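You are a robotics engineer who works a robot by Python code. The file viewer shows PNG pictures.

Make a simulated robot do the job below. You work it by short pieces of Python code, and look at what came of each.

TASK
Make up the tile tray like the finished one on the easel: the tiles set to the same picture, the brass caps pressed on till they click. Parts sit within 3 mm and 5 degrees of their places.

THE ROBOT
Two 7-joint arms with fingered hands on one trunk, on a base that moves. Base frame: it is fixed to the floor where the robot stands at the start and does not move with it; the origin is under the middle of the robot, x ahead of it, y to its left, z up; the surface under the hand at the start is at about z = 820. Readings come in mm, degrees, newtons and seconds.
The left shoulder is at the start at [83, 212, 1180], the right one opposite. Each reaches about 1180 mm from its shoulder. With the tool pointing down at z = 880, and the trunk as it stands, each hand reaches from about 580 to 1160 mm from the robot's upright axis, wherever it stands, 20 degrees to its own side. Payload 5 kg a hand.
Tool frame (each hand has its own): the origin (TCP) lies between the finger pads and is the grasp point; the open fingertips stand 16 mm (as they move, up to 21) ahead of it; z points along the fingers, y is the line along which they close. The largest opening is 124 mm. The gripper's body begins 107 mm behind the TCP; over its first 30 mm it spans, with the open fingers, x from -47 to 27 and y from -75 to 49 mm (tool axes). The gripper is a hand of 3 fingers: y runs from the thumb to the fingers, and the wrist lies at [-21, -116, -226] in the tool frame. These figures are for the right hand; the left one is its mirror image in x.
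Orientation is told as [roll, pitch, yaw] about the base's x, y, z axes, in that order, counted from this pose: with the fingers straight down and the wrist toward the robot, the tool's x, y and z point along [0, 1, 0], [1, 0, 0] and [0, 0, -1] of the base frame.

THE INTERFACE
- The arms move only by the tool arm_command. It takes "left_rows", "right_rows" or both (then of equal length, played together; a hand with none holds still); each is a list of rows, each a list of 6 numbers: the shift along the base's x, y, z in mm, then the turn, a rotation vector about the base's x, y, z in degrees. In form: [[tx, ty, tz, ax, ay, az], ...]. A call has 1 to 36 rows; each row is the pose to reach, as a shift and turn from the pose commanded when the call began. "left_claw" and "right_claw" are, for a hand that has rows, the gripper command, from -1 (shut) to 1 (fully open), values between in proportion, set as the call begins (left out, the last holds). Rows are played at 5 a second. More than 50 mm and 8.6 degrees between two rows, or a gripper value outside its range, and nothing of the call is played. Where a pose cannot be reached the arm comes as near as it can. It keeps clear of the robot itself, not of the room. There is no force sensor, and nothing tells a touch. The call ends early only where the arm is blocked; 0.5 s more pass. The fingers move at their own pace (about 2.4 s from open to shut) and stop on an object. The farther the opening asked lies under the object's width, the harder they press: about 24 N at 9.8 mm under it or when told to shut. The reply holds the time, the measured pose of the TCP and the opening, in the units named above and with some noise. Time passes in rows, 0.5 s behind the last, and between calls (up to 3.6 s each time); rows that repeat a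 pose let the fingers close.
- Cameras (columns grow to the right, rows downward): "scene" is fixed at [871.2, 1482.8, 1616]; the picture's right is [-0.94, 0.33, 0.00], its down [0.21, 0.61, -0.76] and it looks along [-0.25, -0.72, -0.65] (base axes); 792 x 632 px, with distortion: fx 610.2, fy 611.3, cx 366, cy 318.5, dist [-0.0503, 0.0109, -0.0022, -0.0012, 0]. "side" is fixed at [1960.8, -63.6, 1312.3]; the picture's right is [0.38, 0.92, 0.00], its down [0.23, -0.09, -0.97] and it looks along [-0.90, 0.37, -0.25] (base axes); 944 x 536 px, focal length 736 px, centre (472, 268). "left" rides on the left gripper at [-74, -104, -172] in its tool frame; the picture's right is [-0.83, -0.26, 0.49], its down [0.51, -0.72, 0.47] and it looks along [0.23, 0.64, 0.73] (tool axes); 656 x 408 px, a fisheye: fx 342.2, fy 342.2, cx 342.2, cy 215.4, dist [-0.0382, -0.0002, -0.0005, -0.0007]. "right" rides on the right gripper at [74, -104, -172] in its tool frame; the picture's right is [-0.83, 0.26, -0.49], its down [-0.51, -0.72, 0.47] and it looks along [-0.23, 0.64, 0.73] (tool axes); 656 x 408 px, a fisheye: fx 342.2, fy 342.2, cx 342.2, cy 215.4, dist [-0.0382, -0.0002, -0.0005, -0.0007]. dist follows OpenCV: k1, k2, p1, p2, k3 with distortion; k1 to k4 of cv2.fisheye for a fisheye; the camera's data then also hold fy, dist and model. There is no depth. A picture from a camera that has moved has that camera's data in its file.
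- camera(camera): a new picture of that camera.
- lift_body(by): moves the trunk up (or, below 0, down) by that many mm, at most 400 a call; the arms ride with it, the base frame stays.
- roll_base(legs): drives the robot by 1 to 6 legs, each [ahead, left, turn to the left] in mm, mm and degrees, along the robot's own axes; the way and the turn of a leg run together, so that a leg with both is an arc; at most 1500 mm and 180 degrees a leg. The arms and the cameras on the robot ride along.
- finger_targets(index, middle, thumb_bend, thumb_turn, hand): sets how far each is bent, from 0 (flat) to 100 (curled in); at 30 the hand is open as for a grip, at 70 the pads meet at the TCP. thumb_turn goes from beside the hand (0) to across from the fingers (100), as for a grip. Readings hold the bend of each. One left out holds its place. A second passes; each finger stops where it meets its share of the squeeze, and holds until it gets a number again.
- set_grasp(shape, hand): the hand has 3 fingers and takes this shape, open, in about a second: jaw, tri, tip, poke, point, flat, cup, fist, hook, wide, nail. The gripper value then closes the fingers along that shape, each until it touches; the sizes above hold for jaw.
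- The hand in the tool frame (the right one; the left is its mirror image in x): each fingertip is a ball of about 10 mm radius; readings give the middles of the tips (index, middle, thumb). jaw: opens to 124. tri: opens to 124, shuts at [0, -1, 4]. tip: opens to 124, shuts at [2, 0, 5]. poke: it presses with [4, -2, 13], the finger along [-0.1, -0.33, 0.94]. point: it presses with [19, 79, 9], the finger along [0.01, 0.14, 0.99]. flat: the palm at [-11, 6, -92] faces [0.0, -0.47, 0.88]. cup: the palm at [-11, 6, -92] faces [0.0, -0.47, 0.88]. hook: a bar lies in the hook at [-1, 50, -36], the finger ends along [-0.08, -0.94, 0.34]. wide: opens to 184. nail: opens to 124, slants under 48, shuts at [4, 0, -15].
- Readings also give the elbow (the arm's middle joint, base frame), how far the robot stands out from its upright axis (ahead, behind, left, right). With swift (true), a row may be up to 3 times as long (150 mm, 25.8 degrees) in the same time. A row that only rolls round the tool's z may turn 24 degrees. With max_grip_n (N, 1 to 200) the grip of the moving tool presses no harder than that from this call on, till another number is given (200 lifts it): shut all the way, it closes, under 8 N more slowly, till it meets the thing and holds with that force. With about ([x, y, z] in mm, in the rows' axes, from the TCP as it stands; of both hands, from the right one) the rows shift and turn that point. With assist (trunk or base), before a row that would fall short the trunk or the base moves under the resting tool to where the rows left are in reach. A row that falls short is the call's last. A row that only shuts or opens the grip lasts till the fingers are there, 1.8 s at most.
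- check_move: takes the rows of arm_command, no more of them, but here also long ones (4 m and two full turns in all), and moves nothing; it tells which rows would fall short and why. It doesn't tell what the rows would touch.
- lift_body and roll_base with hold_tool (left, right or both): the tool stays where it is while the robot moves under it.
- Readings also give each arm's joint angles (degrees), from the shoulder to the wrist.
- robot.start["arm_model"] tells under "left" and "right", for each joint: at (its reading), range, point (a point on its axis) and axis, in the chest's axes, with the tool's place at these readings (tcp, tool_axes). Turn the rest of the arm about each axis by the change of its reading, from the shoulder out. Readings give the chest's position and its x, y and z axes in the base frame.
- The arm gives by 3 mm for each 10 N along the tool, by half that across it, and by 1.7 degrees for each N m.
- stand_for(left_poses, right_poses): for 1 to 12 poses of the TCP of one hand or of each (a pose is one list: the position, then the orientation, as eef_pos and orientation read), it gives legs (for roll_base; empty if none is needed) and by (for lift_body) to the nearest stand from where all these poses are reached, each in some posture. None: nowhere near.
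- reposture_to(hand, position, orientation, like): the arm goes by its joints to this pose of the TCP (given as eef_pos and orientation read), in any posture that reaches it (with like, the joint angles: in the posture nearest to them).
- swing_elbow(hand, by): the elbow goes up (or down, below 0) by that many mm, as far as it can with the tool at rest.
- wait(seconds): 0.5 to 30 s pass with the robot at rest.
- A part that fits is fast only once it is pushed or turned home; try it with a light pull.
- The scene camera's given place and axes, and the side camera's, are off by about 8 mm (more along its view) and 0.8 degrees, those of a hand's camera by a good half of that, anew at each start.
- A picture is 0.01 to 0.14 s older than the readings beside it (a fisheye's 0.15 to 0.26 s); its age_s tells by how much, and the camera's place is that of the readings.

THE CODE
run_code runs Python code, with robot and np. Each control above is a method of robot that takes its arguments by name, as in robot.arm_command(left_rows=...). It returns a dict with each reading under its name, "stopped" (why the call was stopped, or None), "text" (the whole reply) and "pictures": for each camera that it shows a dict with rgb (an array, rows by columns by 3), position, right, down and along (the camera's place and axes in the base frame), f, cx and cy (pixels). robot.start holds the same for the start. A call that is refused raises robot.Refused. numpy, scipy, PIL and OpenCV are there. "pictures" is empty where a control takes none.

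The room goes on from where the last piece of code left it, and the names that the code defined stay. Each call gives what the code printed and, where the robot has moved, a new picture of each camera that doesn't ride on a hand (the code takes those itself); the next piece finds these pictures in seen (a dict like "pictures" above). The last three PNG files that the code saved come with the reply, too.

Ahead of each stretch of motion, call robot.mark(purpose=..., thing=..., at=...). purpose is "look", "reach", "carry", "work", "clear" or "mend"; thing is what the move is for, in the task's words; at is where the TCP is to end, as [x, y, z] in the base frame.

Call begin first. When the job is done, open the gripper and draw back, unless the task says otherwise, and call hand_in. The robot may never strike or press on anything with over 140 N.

Request:
begin()

```text
The code runs in /workdir/runs/start0.
t: 0.0
left_eef_pos: [557.9, 622.6, 1064.7]
left_orientation: [0.1, 0.0, 0.0]
left_gripper_width: 123.5
left_shape: jaw
left_bend: [30.0, 30.0, 30.0, 97.0]
left_fingertips: [[-9.2, 71.5, 4.2], [16.0, 70.5, 4.3], [0.1, -72.7, 1.8]]
left_joint angles: [25.9, 67.3, 40.7, 112.4, 73.2, -92.8, 6.9]
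left_elbow: [97.0, 661.6, 1014.1]
right_eef_pos: [691.7, 62.7, 1150.3]
right_orientation: [0.0, 0.1, 0.0]
right_gripper_width: 123.8
right_shape: jaw
right_bend: [30.0, 30.0, 30.0, 97.0]
right_fingertips: [[9.4, 70.7, 4.2], [-15.9, 72.4, 4.9], [-1.1, -72.1, 2.1]]
right_joint angles: [139.8, 26.4, -86.5, 110.0, -107.1, 91.1, -97.1]
right_elbow: [503.4, -396.1, 1322.1]
trunk travel left (down, up): [-374.0, 189.0]
robot x, y, heading: [0.4, -1.1, 0.0]
stands out: [786.0, 278.0, 747.0, 465.0]
chest position: [64.7, 0.6, 1190.6]
chest axes: [[0.8549, 0.0, -0.5188], [0.0, 1.0, 0.0], [0.5188, 0.0, 0.8549]]
at 0 s; pictures: scene, side
```

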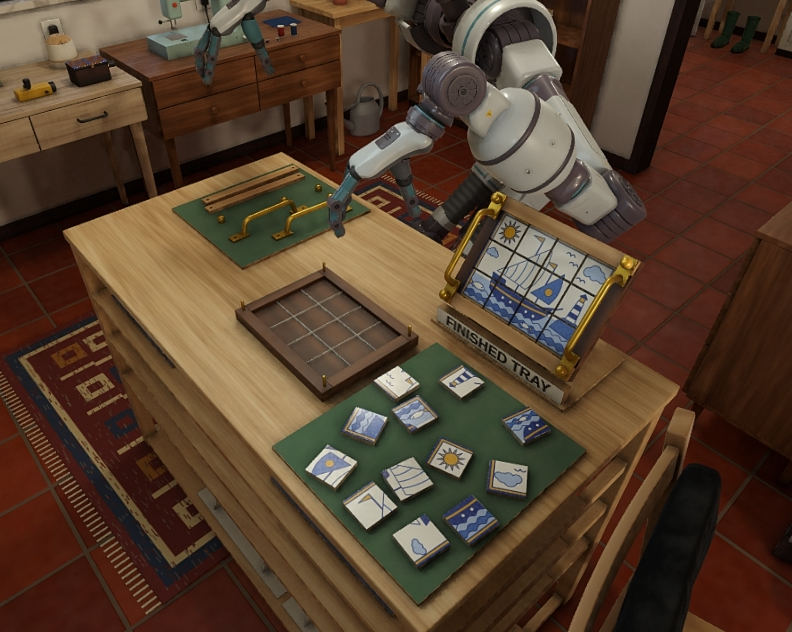

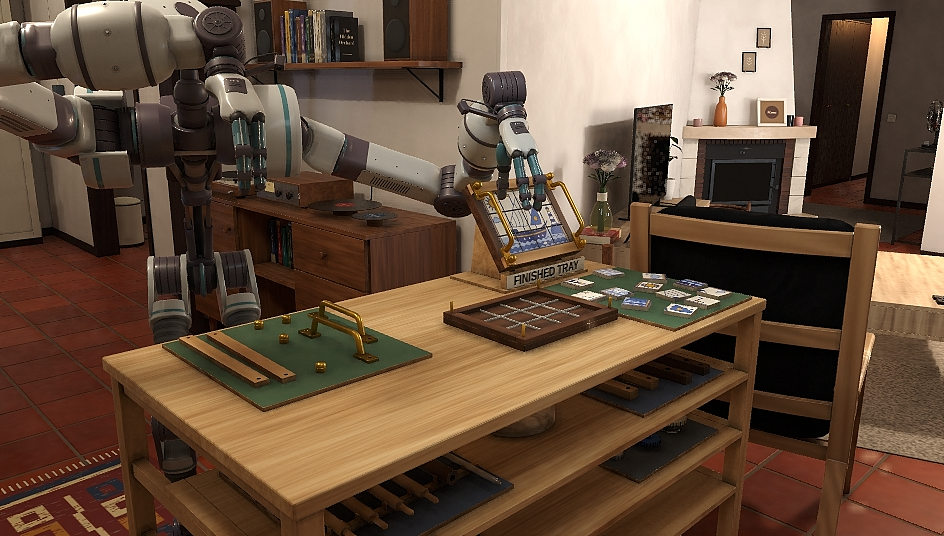

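```python
import numpy as np, cv2, json
from PIL import Image
print(robot.start.keys())
print(robot.start['pictures'].keys())
for k,v in robot.start['pictures'].items():
    print(k,{a:(b if a!='rgb' else b.shape) for a,b in v.items()})
print(json.dumps(robot.start['arm_model'],default=str))
S0=robot.start['pictures']
def save(name,rgb,box=None,s=1):
    im=Image.fromarray(rgb)
    if box: im=im.crop(box)
    if s!=1: im=im.resize((int(im.width*s),int(im.height*s)),Image.LANCZOS)
    im.save(name)
L0=robot.camera(camera='left'); R0=robot.camera(camera='right')
print(L0['text']); 
print({a:(b if a!='rgb' else b.shape) for a,b in L0['pictures']['left'].items()})
save('l0.png',L0['pictures']['left']['rgb'],s=2)
save('r0.png',R0['pictures']['right']['rgb'],s=2)
save('easel.png',S0['scene']['rgb'],(420,180,660,420),5)
```

```text
dict_keys(['stopped', 'text', 't', 'left_eef_pos', 'left_orientation', 'left_gripper_width', 'left_shape', 'left_bend', 'left_fingertips', 'left_joint angles', 'left_elbow', 'right_eef_pos', 'right_orientation', 'right_gripper_width', 'right_shape', 'right_bend', 'right_fingertips', 'right_joint angles', 'right_elbow', 'trunk travel left (down, up)', 'robot x, y, heading', 'stands out', 'chest position', 'chest axes', 'pictures', 'arm_model'])
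dict_keys(['scene', 'right', 'left', 'side'])
scene {'position': array([ 871.2, 1482.8, 1616. ]), 'right': array([-0.9439,  0.3304,  0.    ]), 'down': array([ 0.2141,  0.6118, -0.7615]), 'along': array([-0.2516, -0.7187, -0.6482]), 'f': 610.2, 'cx': 366.0, 'cy': 318.5, 'fy': 611.3, 'dist': array([-0.0503,  0.0109, -0.0022, -0.0012,  0.    ]), 'model': 'radial', 'age_s': 0.099, 'rgb': (632, 792, 3)}
right {'position': array([ 586.6,  137.1, 1321.3]), 'right': array([ 0.2619, -0.83  ,  0.4924]), 'down': array([-0.7217, -0.5072, -0.4711]), 'along': array([ 0.6407, -0.2319, -0.7319]), 'f': 342.2, 'cx': 342.2, 'cy': 215.4, 'fy': 342.2, 'dist': array([-0.0382, -0.0002, -0.0005, -0.0007]), 'model': 'fisheye', 'age_s': 0.2, 'rgb': (408, 656, 3)}
left {'position': array([ 454.4,  548.7, 1235.7]), 'right': array([-0.2629, -0.8296, -0.4926]), 'down': array([-0.7212,  0.5081, -0.4709]), 'along': array([ 0.641 ,  0.2315, -0.7319]), 'f': 342.2, 'cx': 342.2, 'cy': 215.4, 'fy': 342.2, 'dist': array([-0.0382, -0.0002, -0.0005, -0.0007]), 'model': 'fisheye', 'age_s': 0.241, 'rgb': (408, 656, 3)}
side {'position': array([1960.8,  -63.6, 1312.3]), 'right': array([0.3818, 0.9242, 0.    ]), 'down': array([ 0.2294, -0.0947, -0.9687]), 'along': array([-0.8953,  0.3699, -0.2482]), 'f': 736.3, 'cx': 472.0, 'cy': 268.0, 'age_s': 0.101, 'rgb': (536, 944, 3)}
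{"left": {"at": [25.9, 67.35, 40.75, 112.43, 73.24, -92.77, 6.89], "range": [[-66.0, 170.0], [-23.0, 147.0], [-147.0, 147.0], [2.0, 144.0], [-164.0, 164.0], [-115.0, 115.0], [-172.0, 172.0]], "point": [[20.0, 127.9, 0.0], [20.0, 211.7, 0.0], [44.1, 344.2, -49.7], [115.5, 662.2, -134.4], [172.4, 679.4, -1.3], [269.3, 643.5, 280.7], [320.4, 643.5, 260.3]], "axis": [[0.0, -1.0, 0.0], [0.8996, 0.0, 0.4368], [-0.1683, -0.9228, 0.3465], [0.8925, -0.2918, -0.3438], [-0.3226, 0.1197, -0.939], [-0.0444, -0.9928, -0.1113], [-0.9288, 0.0, 0.3705]], "slides": [false, false, false, false, false, false, false], "tcp": [485.2, 622.1, 148.0], "tool_axes": [[-0.0001, 1.0, -0.0001], [0.8549, 0.0002, 0.5188], [0.5188, -0.0001, -0.8549]]}, "right": {"at": [139.84, 26.44, -86.54, 110.04, -107.11, 91.08, -97.05], "range": [[-66.0, 170.0], [-23.0, 147.0], [-147.0, 147.0], [2.0, 144.0], [-164.0, 164.0], [-115.0, 115.0], [-172.0, 172.0]], "point": [[20.0, -128.0, 0.0], [20.0, -211.7, 0.0], [102.9, -275.6, 98.2], [304.9, -392.6, 341.0], [331.3, -256.4, 385.8], [339.7, 41.5, 422.2], [390.8, 41.5, 401.8]], "axis": [[0.0, -1.0, 0.0], [0.7643, 0.0, -0.6449], [0.5775, -0.4452, 0.6843], [-0.7802, -0.054, 0.6232], [0.028, 0.9922, 0.1211], [-0.3678, 0.1229, -0.9218], [0.9288, 0.0, -0.3706]], "slides": [false, false, false, false, false, false, false], "tcp": [555.7, 62.9, 289.5], "tool_axes": [[0.0, 1.0, 0.0001], [0.8549, -0.0001, 0.5188], [0.5188, 0.0001, -0.8549]]}}
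taken
{'position': array([ 454.4,  548.7, 1235.7]), 'right': array([-0.2629, -0.8296, -0.4926]), 'down': array([-0.7212,  0.5081, -0.4709]), 'along': array([ 0.641 ,  0.2315, -0.7319]), 'f': 342.2, 'cx': 342.2, 'cy': 215.4, 'fy': 342.2, 'dist': array([-0.0382, -0.0002, -0.0005, -0.0007]), 'model': 'fisheye', 'age_s': 0.241, 'rgb': (408, 656, 3)}
at 0 s; pictures: l0.png, r0.png, easel.png
```

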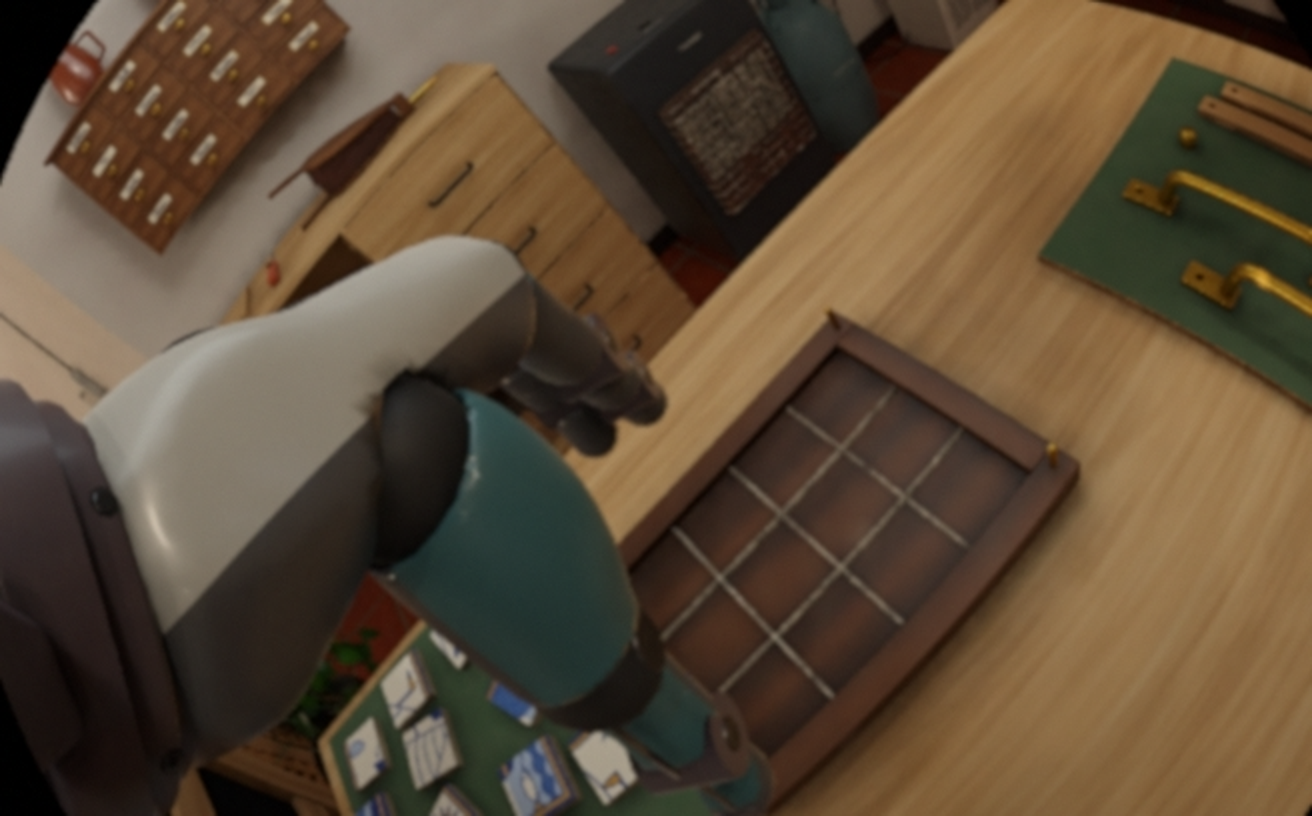

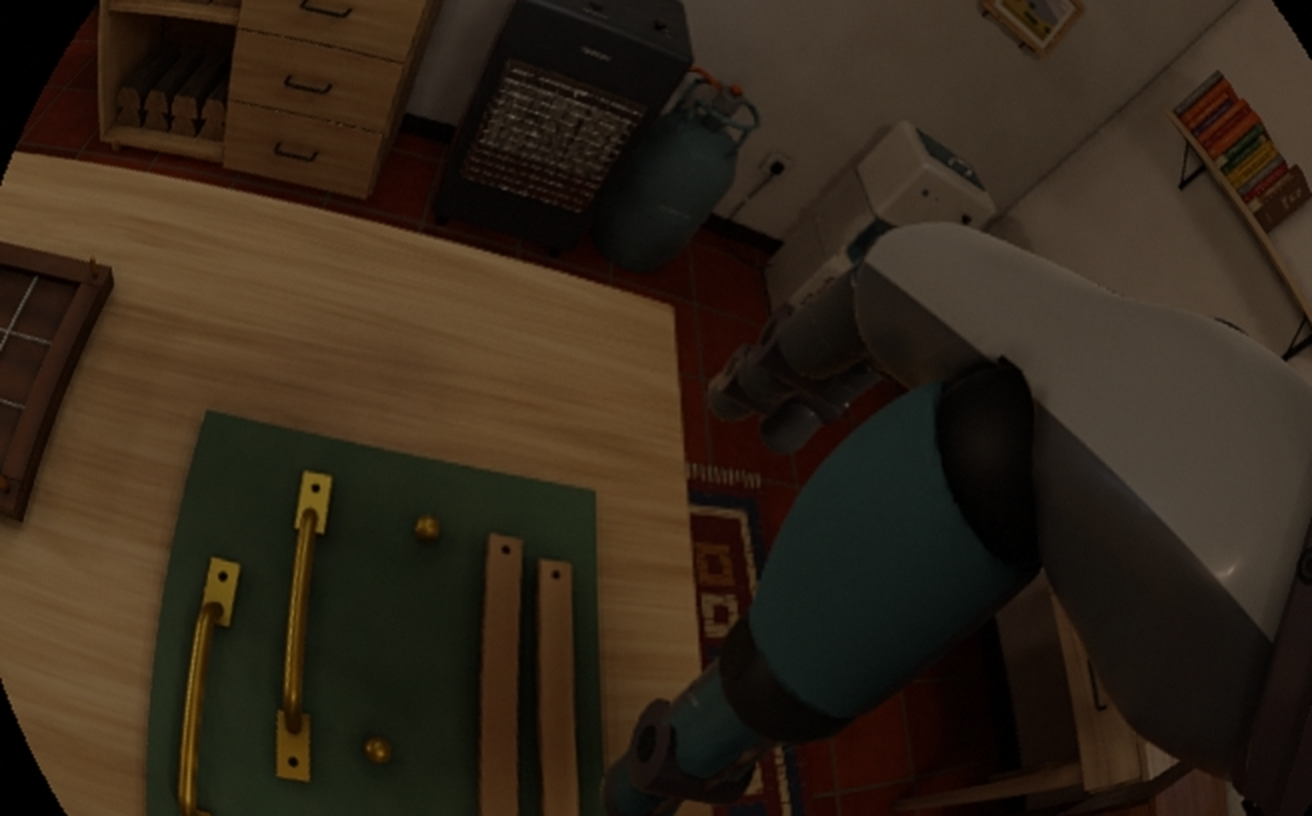

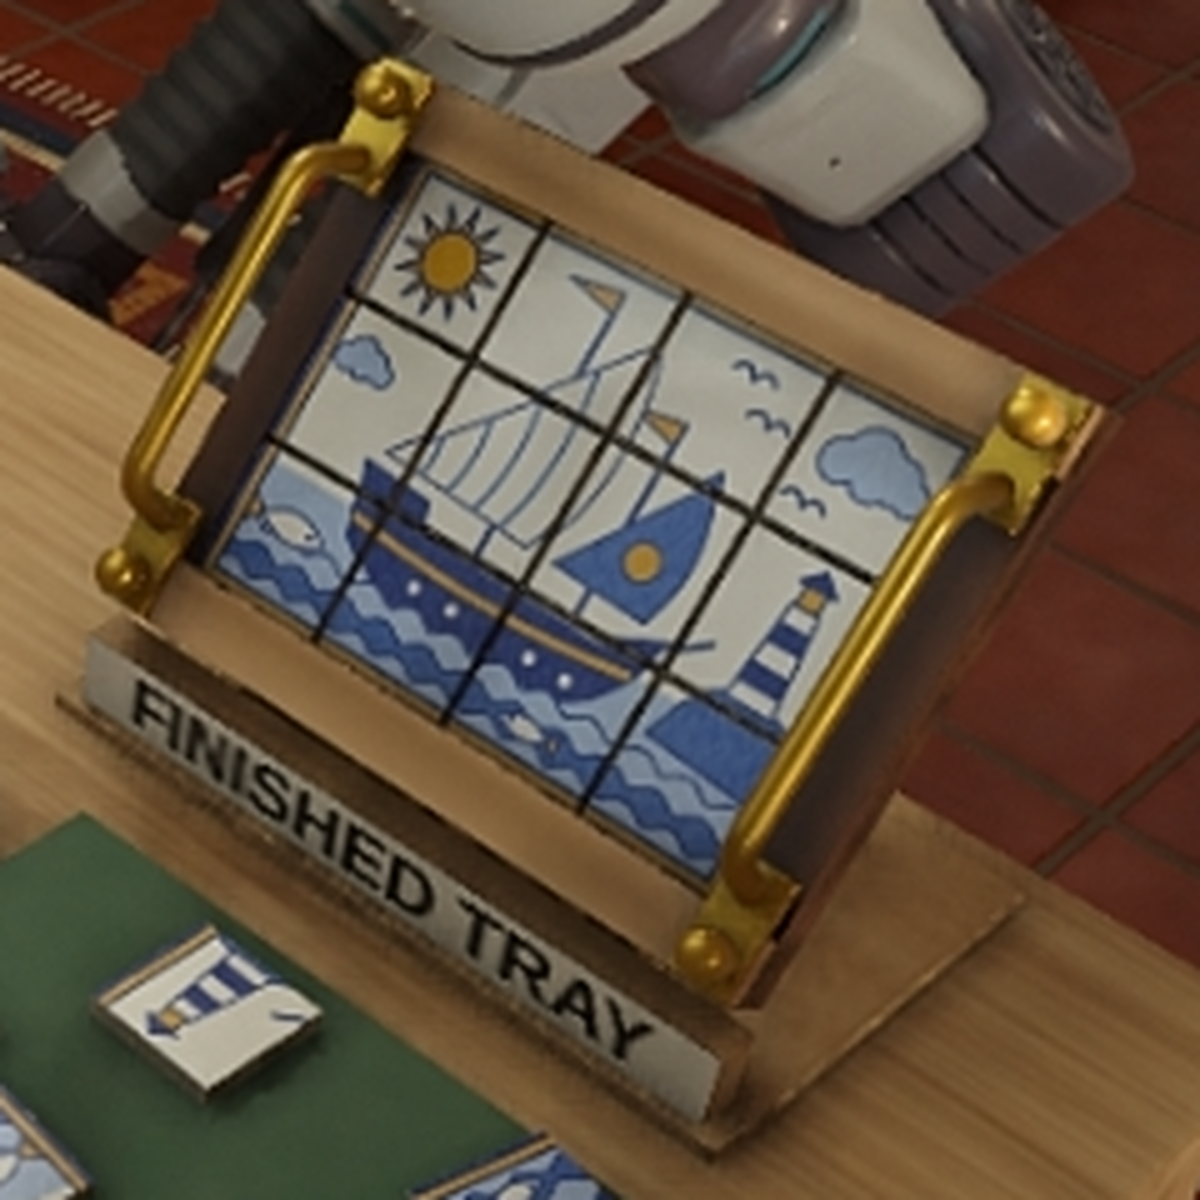

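```python
def grab(cam,n=1):
    ps=[robot.camera(camera=cam)['pictures'][cam] for i in range(n)]
    p=dict(ps[-1]); p['rgb']=np.clip(np.mean([q['rgb'].astype(float) for q in ps],0)+.5,0,255).astype(np.uint8)
    return p
SC=grab('scene',8); SD=grab('side',8); LL=grab('left',8); RR=grab('right',8)
save('tiles.png',SC['rgb'],(270,335,595,610),4.5)
save('tray.png',SC['rgb'],(160,150,430,410),5)
save('side.png',SD['rgb'],(150,160,780,420),2.5)
```

```text
at 0 s; pictures: tiles.png, tray.png, side.png
```

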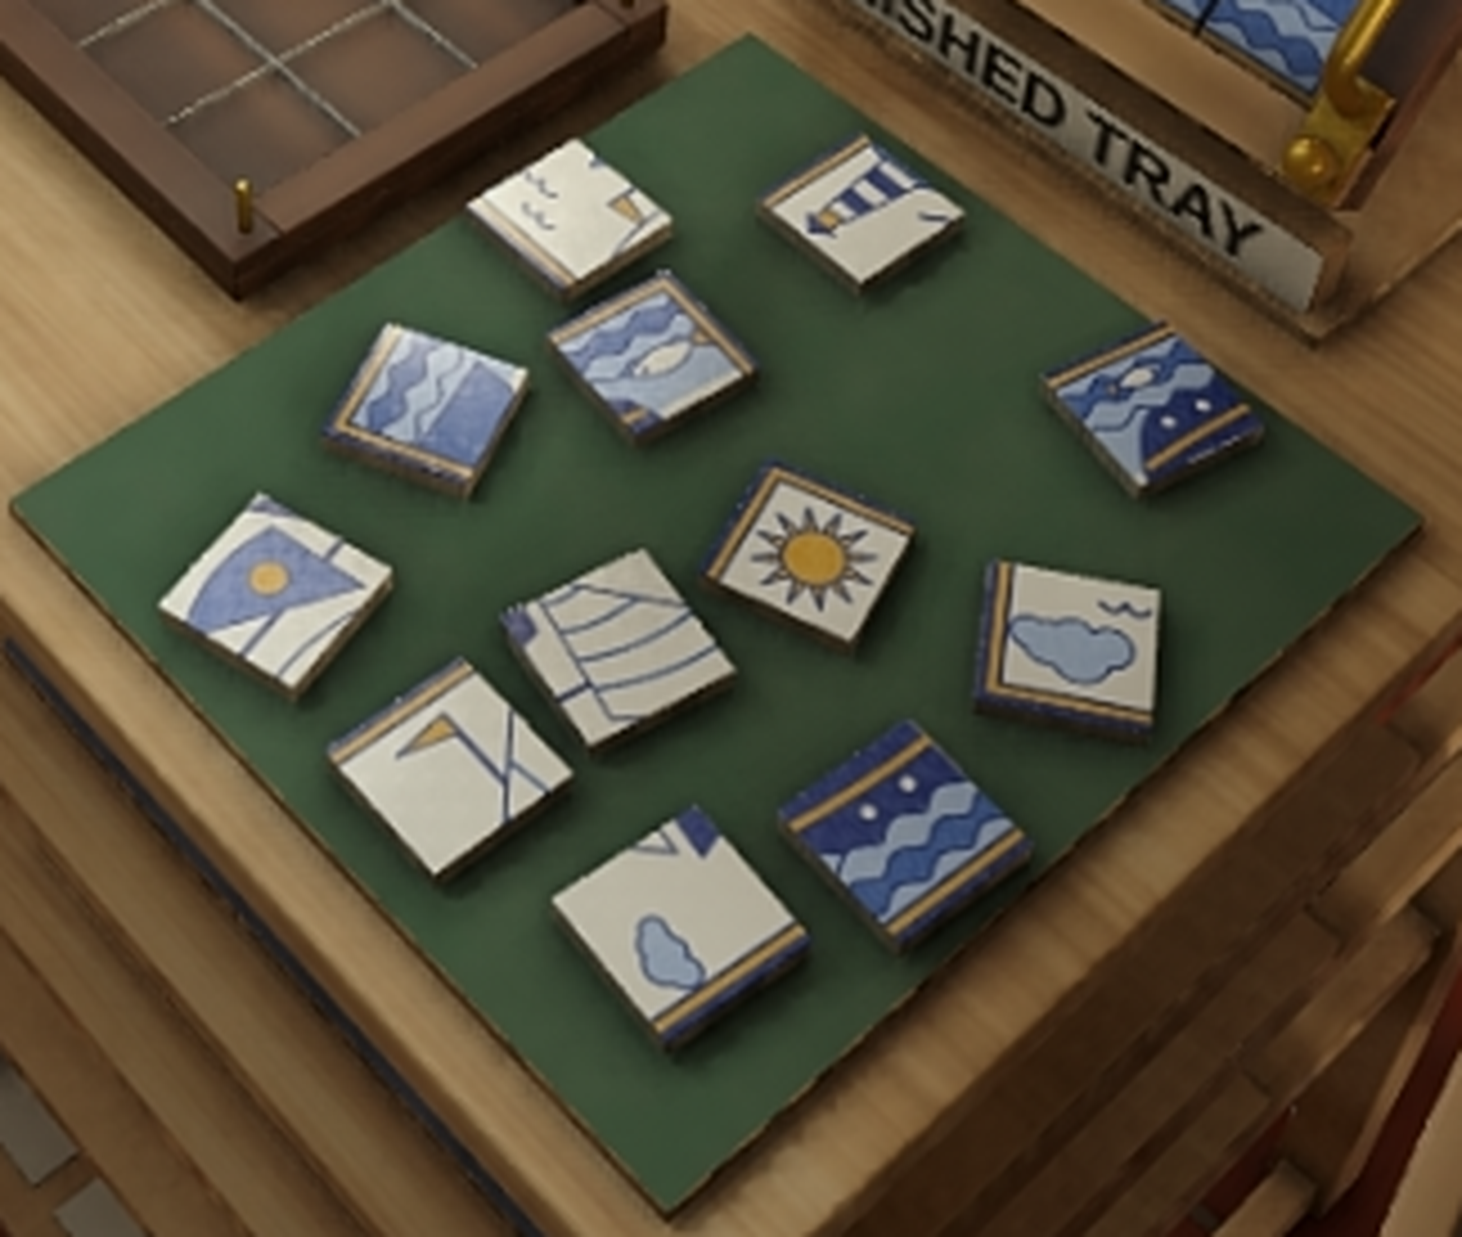

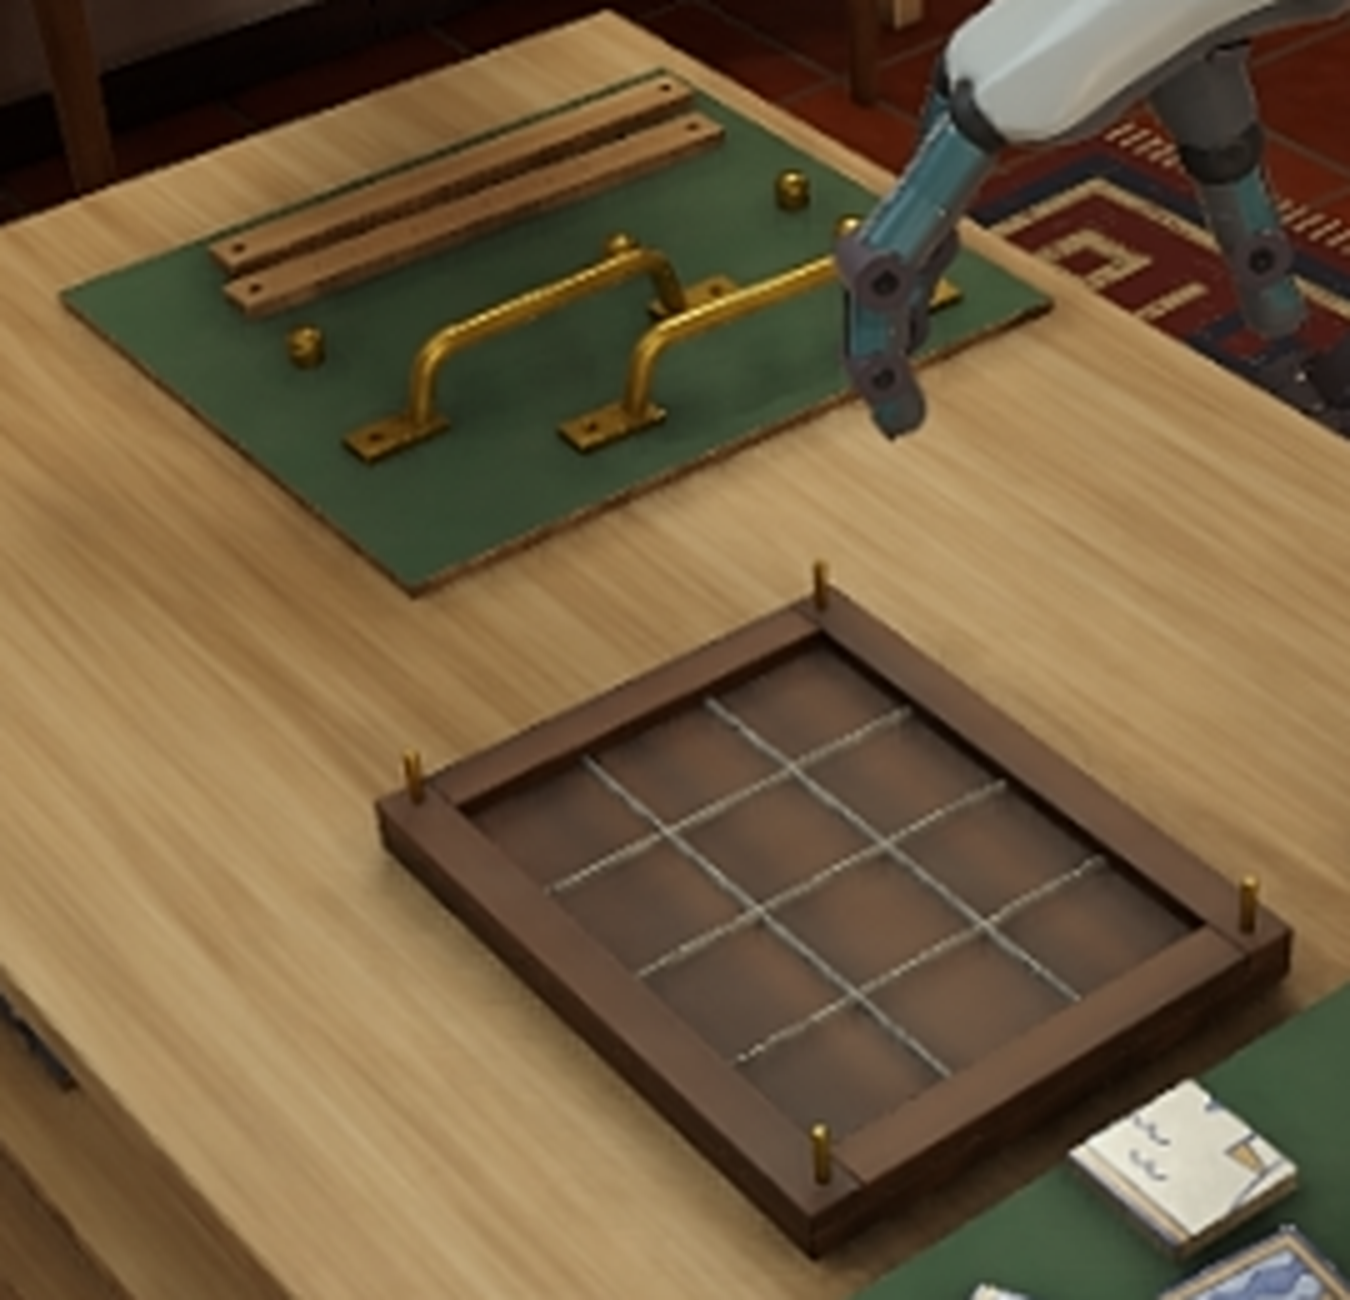

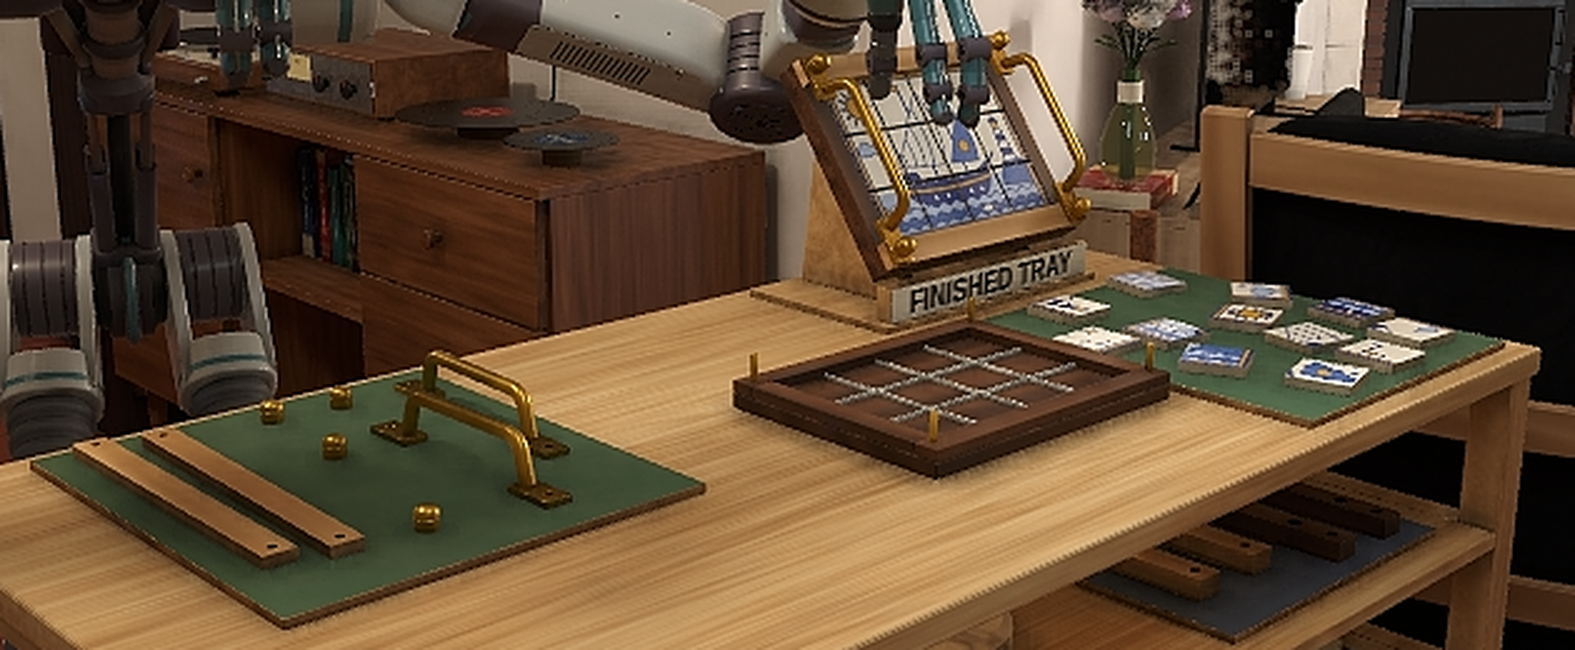

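```python
from scipy.spatial.transform import Rotation as Rot
from scipy.optimize import least_squares
import pickle
def camR(p):
    R=np.array([p['right'],p['down'],p['along']],float)
    u,s,vt=np.linalg.svd(R); return u@vt
def proj(p,X):
    X=np.asarray(X,float); sh=X.shape[:-1]; X=X.reshape(-1,3)
    c=(X-p['position'])@camR(p).T
    fx=p['f']; fy=p.get('fy',fx); m=p.get('model')
    if m=='fisheye':
        r=np.hypot(c[:,0],c[:,1]); th=np.arctan2(r,c[:,2]); k=p['dist']
        td=th*(1+k[0]*th**2+k[1]*th**4+k[2]*th**6+k[3]*th**8)
        x=c[:,0]/np.maximum(r,1e-9)*td; y=c[:,1]/np.maximum(r,1e-9)*td
    else:
        x=c[:,0]/c[:,2]; y=c[:,1]/c[:,2]
        if m=='radial':
            k1,k2,p1,p2,k3=p['dist']; r2=x*x+y*y; g=1+k1*r2+k2*r2**2+k3*r2**3
            x,y=x*g+2*p1*x*y+p2*(r2+2*x*x), y*g+p1*(r2+2*y*y)+2*p2*x*y
    return np.stack([fx*x+p['cx'],fy*y+p['cy']],-1).reshape(sh+(2,))
def ray(p,uv):
    uv=np.asarray(uv,float).reshape(-1,2)
    fx=p['f']; fy=p.get('fy',fx); m=p.get('model')
    xd=(uv[:,0]-p['cx'])/fx; yd=(uv[:,1]-p['cy'])/fy
    if m=='fisheye':
        td=np.hypot(xd,yd); th=td.copy(); k=p['dist']
        for i in range(20): th=td/(1+k[0]*th**2+k[1]*th**4+k[2]*th**6+k[3]*th**8)
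        s=np.sin(th)/np.maximum(td,1e-9); d=np.stack([xd*s,yd*s,np.cos(th)],-1)
    else:
        x,y=xd.copy(),yd.copy()
        if m=='radial':
            k1,k2,p1,p2,k3=p['dist']
            for i in range(20):
                r2=x*x+y*y; g=1+k1*r2+k2*r2**2+k3*r2**3
                x,y=(xd-2*p1*x*y-p2*(r2+2*x*x))/g,(yd-p1*(r2+2*y*y)-2*p2*x*y)/g
        d=np.stack([x,y,np.ones_like(x)],-1); d/=np.linalg.norm(d,axis=1,keepdims=True)
    return d@camR(p)
def onz(p,uv,z):
    d=ray(p,uv); t=(z-p['position'][2])/d[:,2]
    return p['position']+d*t[:,None]
def tri(obs):
    A=np.zeros((3,3)); b=np.zeros(3)
    for p,uv in obs:
        d=ray(p,uv)[0]; M=np.eye(3)-np.outer(d,d); A+=M; b+=M@p['position']
    X=np.linalg.solve(A,b)
    return X,[np.round(proj(p,X)-uv,1) for p,uv in obs]
def ortho(p,x0,x1,y0,y1,z,s=2,grid=50):
    # image: up = +x, left = +y
    xs=x1-(np.arange(int((x1-x0)*s))+.5)/s; ys=y1-(np.arange(int((y1-y0)*s))+.5)/s
    X,Y=np.meshgrid(xs,ys,indexing='ij')
    uv=proj(p,np.stack([X,Y,np.full_like(X,z)],-1)).astype(np.float32)
    im=cv2.remap(p['rgb'],uv[...,0],uv[...,1],cv2.INTER_CUBIC)
    if grid:
        for x in np.arange(np.ceil(x0/grid)*grid,x1,grid):
            r=int((x1-x)*s); cv2.line(im,(0,r),(12,r),(255,255,0),1); cv2.putText(im,str(int(x)),(14,r+4),0,.45,(255,255,0),1)
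            for y in np.arange(np.ceil(y0/grid)*grid,y1,grid):
                cv2.drawMarker(im,(int((y1-y)*s),r),(255,0,255),0,6,1)
        for y in np.arange(np.ceil(y0/grid)*grid,y1,grid):
            c=int((y1-y)*s); cv2.line(im,(c,0),(c,12),(255,255,0),1); cv2.putText(im,str(int(y)),(c-12,26),0,.45,(255,255,0),1)
    return im
save('o1.png',ortho(SC,350,1100,-150,1200,830,1.1))
save('o2.png',ortho(LL,350,1100,-150,1200,830,1.1))
save('o3.png',ortho(RR,350,1100,-150,1200,830,1.1))
np.set_printoptions(precision=2,suppress=True,linewidth=160)
```

```text
at 0 s; pictures: o1.png, o2.png, o3.png
```

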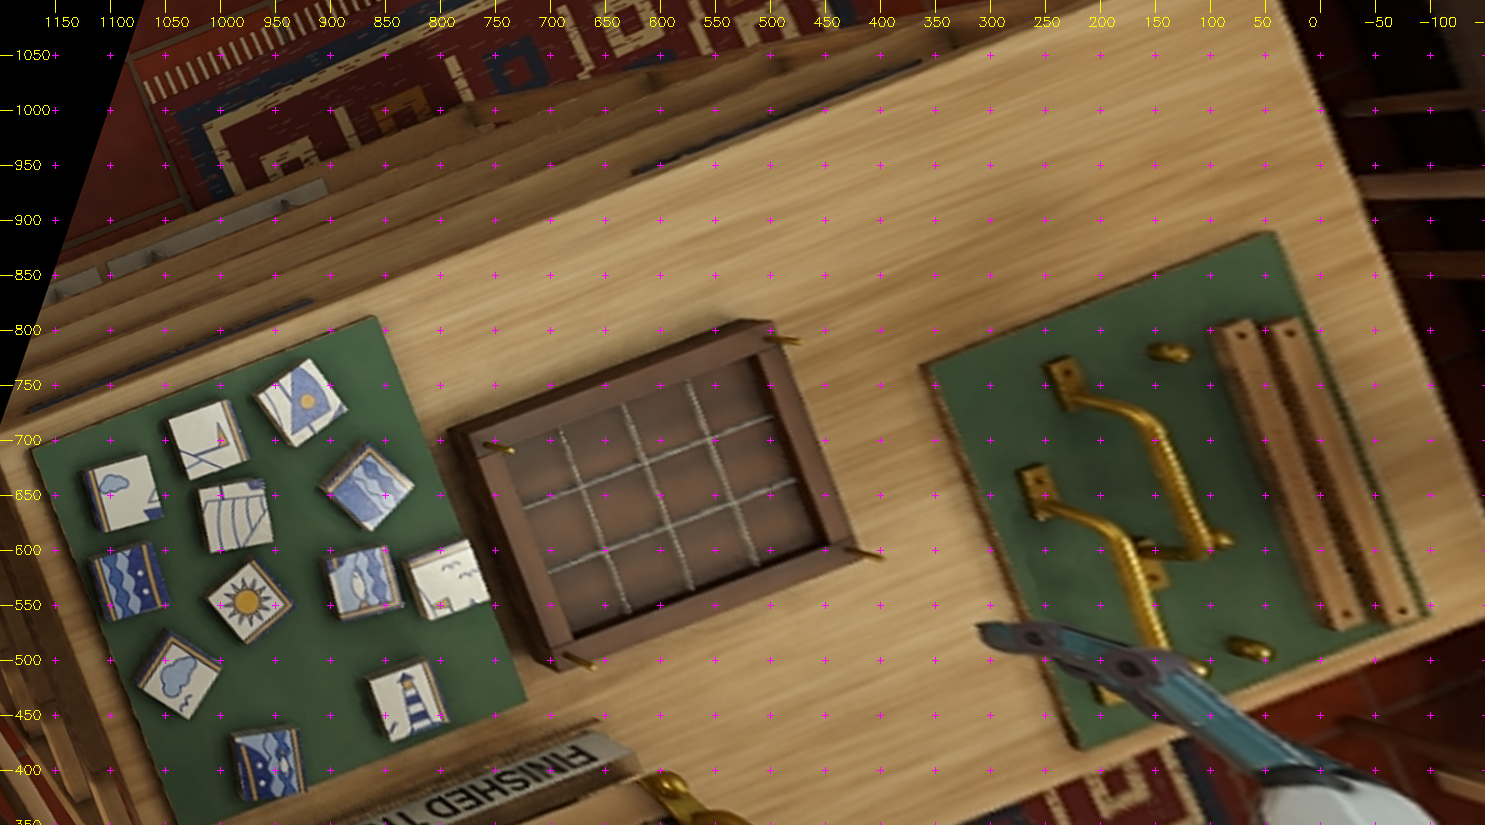

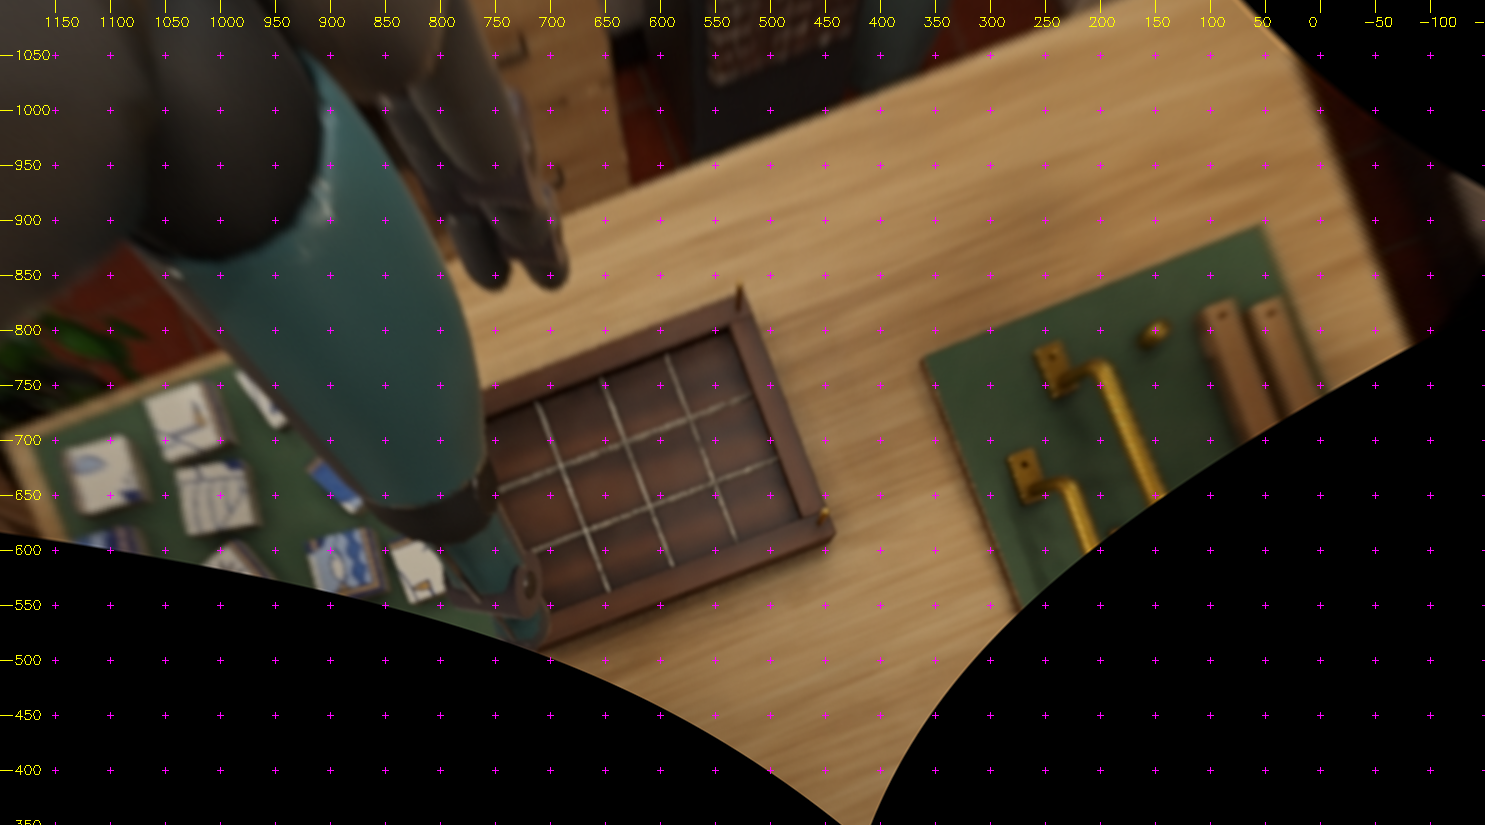

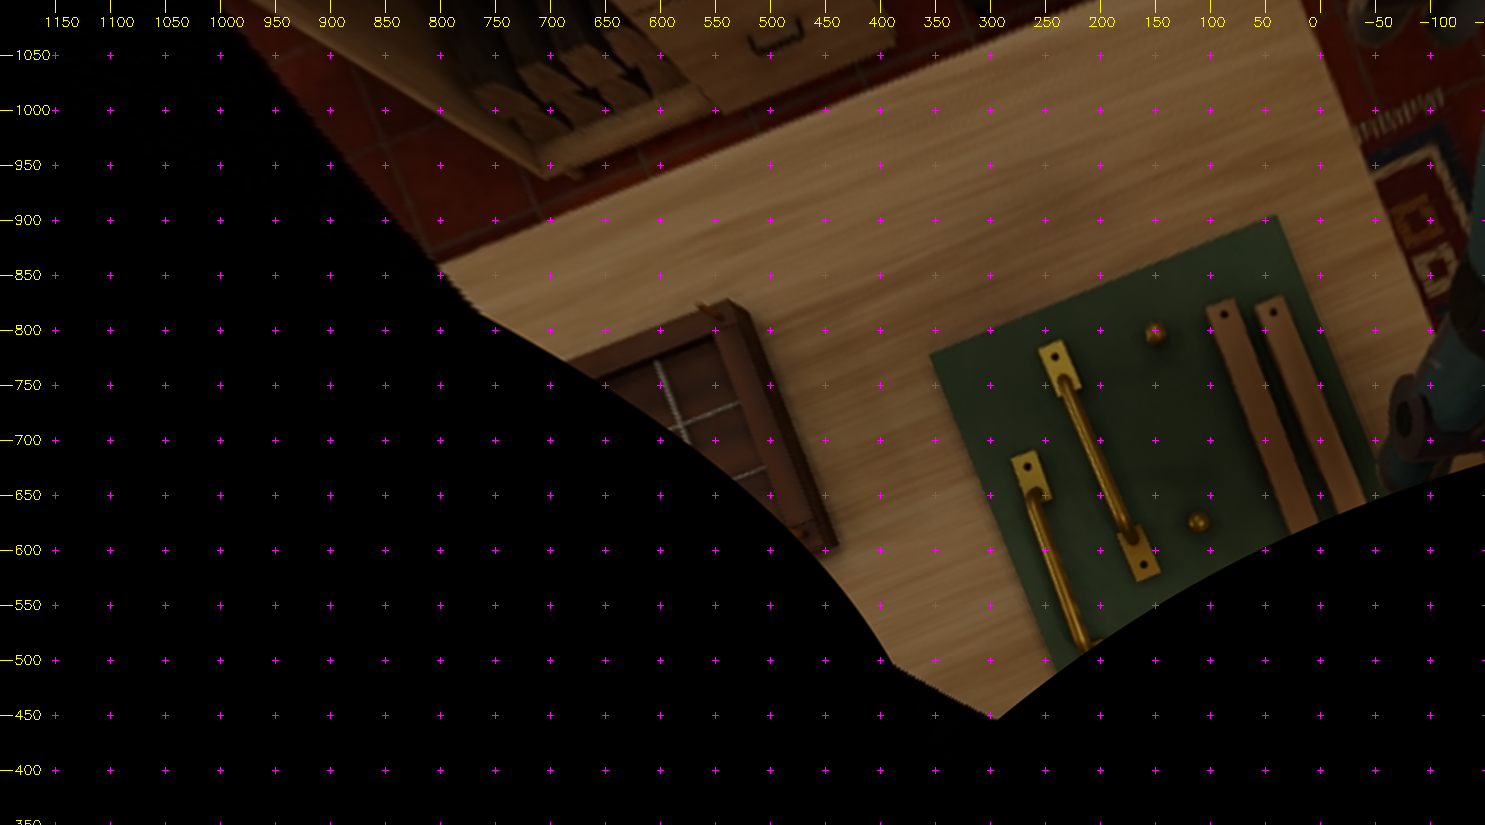

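```python
def zoom(p,box,s,marks=None,gain=1.0,step=10):
    x0,y0,x1,y1=box
    U,V=np.meshgrid(x0+np.arange(int((x1-x0)*s))/s,y0+np.arange(int((y1-y0)*s))/s)
    im=cv2.remap(p['rgb'],U.astype(np.float32),V.astype(np.float32),cv2.INTER_CUBIC)
    im=np.clip(im*gain,0,255).astype(np.uint8).copy()
    if marks is not None:
        for u,v in np.asarray(marks).reshape(-1,2):
            c=(int(round((u-x0)*s)),int(round((v-y0)*s)))
            cv2.drawMarker(im,c,(255,0,255),0,7,1)
    return im
save('a.png',zoom(SC,(225,250,425,410),7,gain=1.3))
save('b.png',zoom(SD,(435,275,625,360),8,gain=1.3))
save('c.png',zoom(LL,(300,140,560,400),5,gain=1.3))
```

```text
at 0 s; pictures: a.png, b.png, c.png
```

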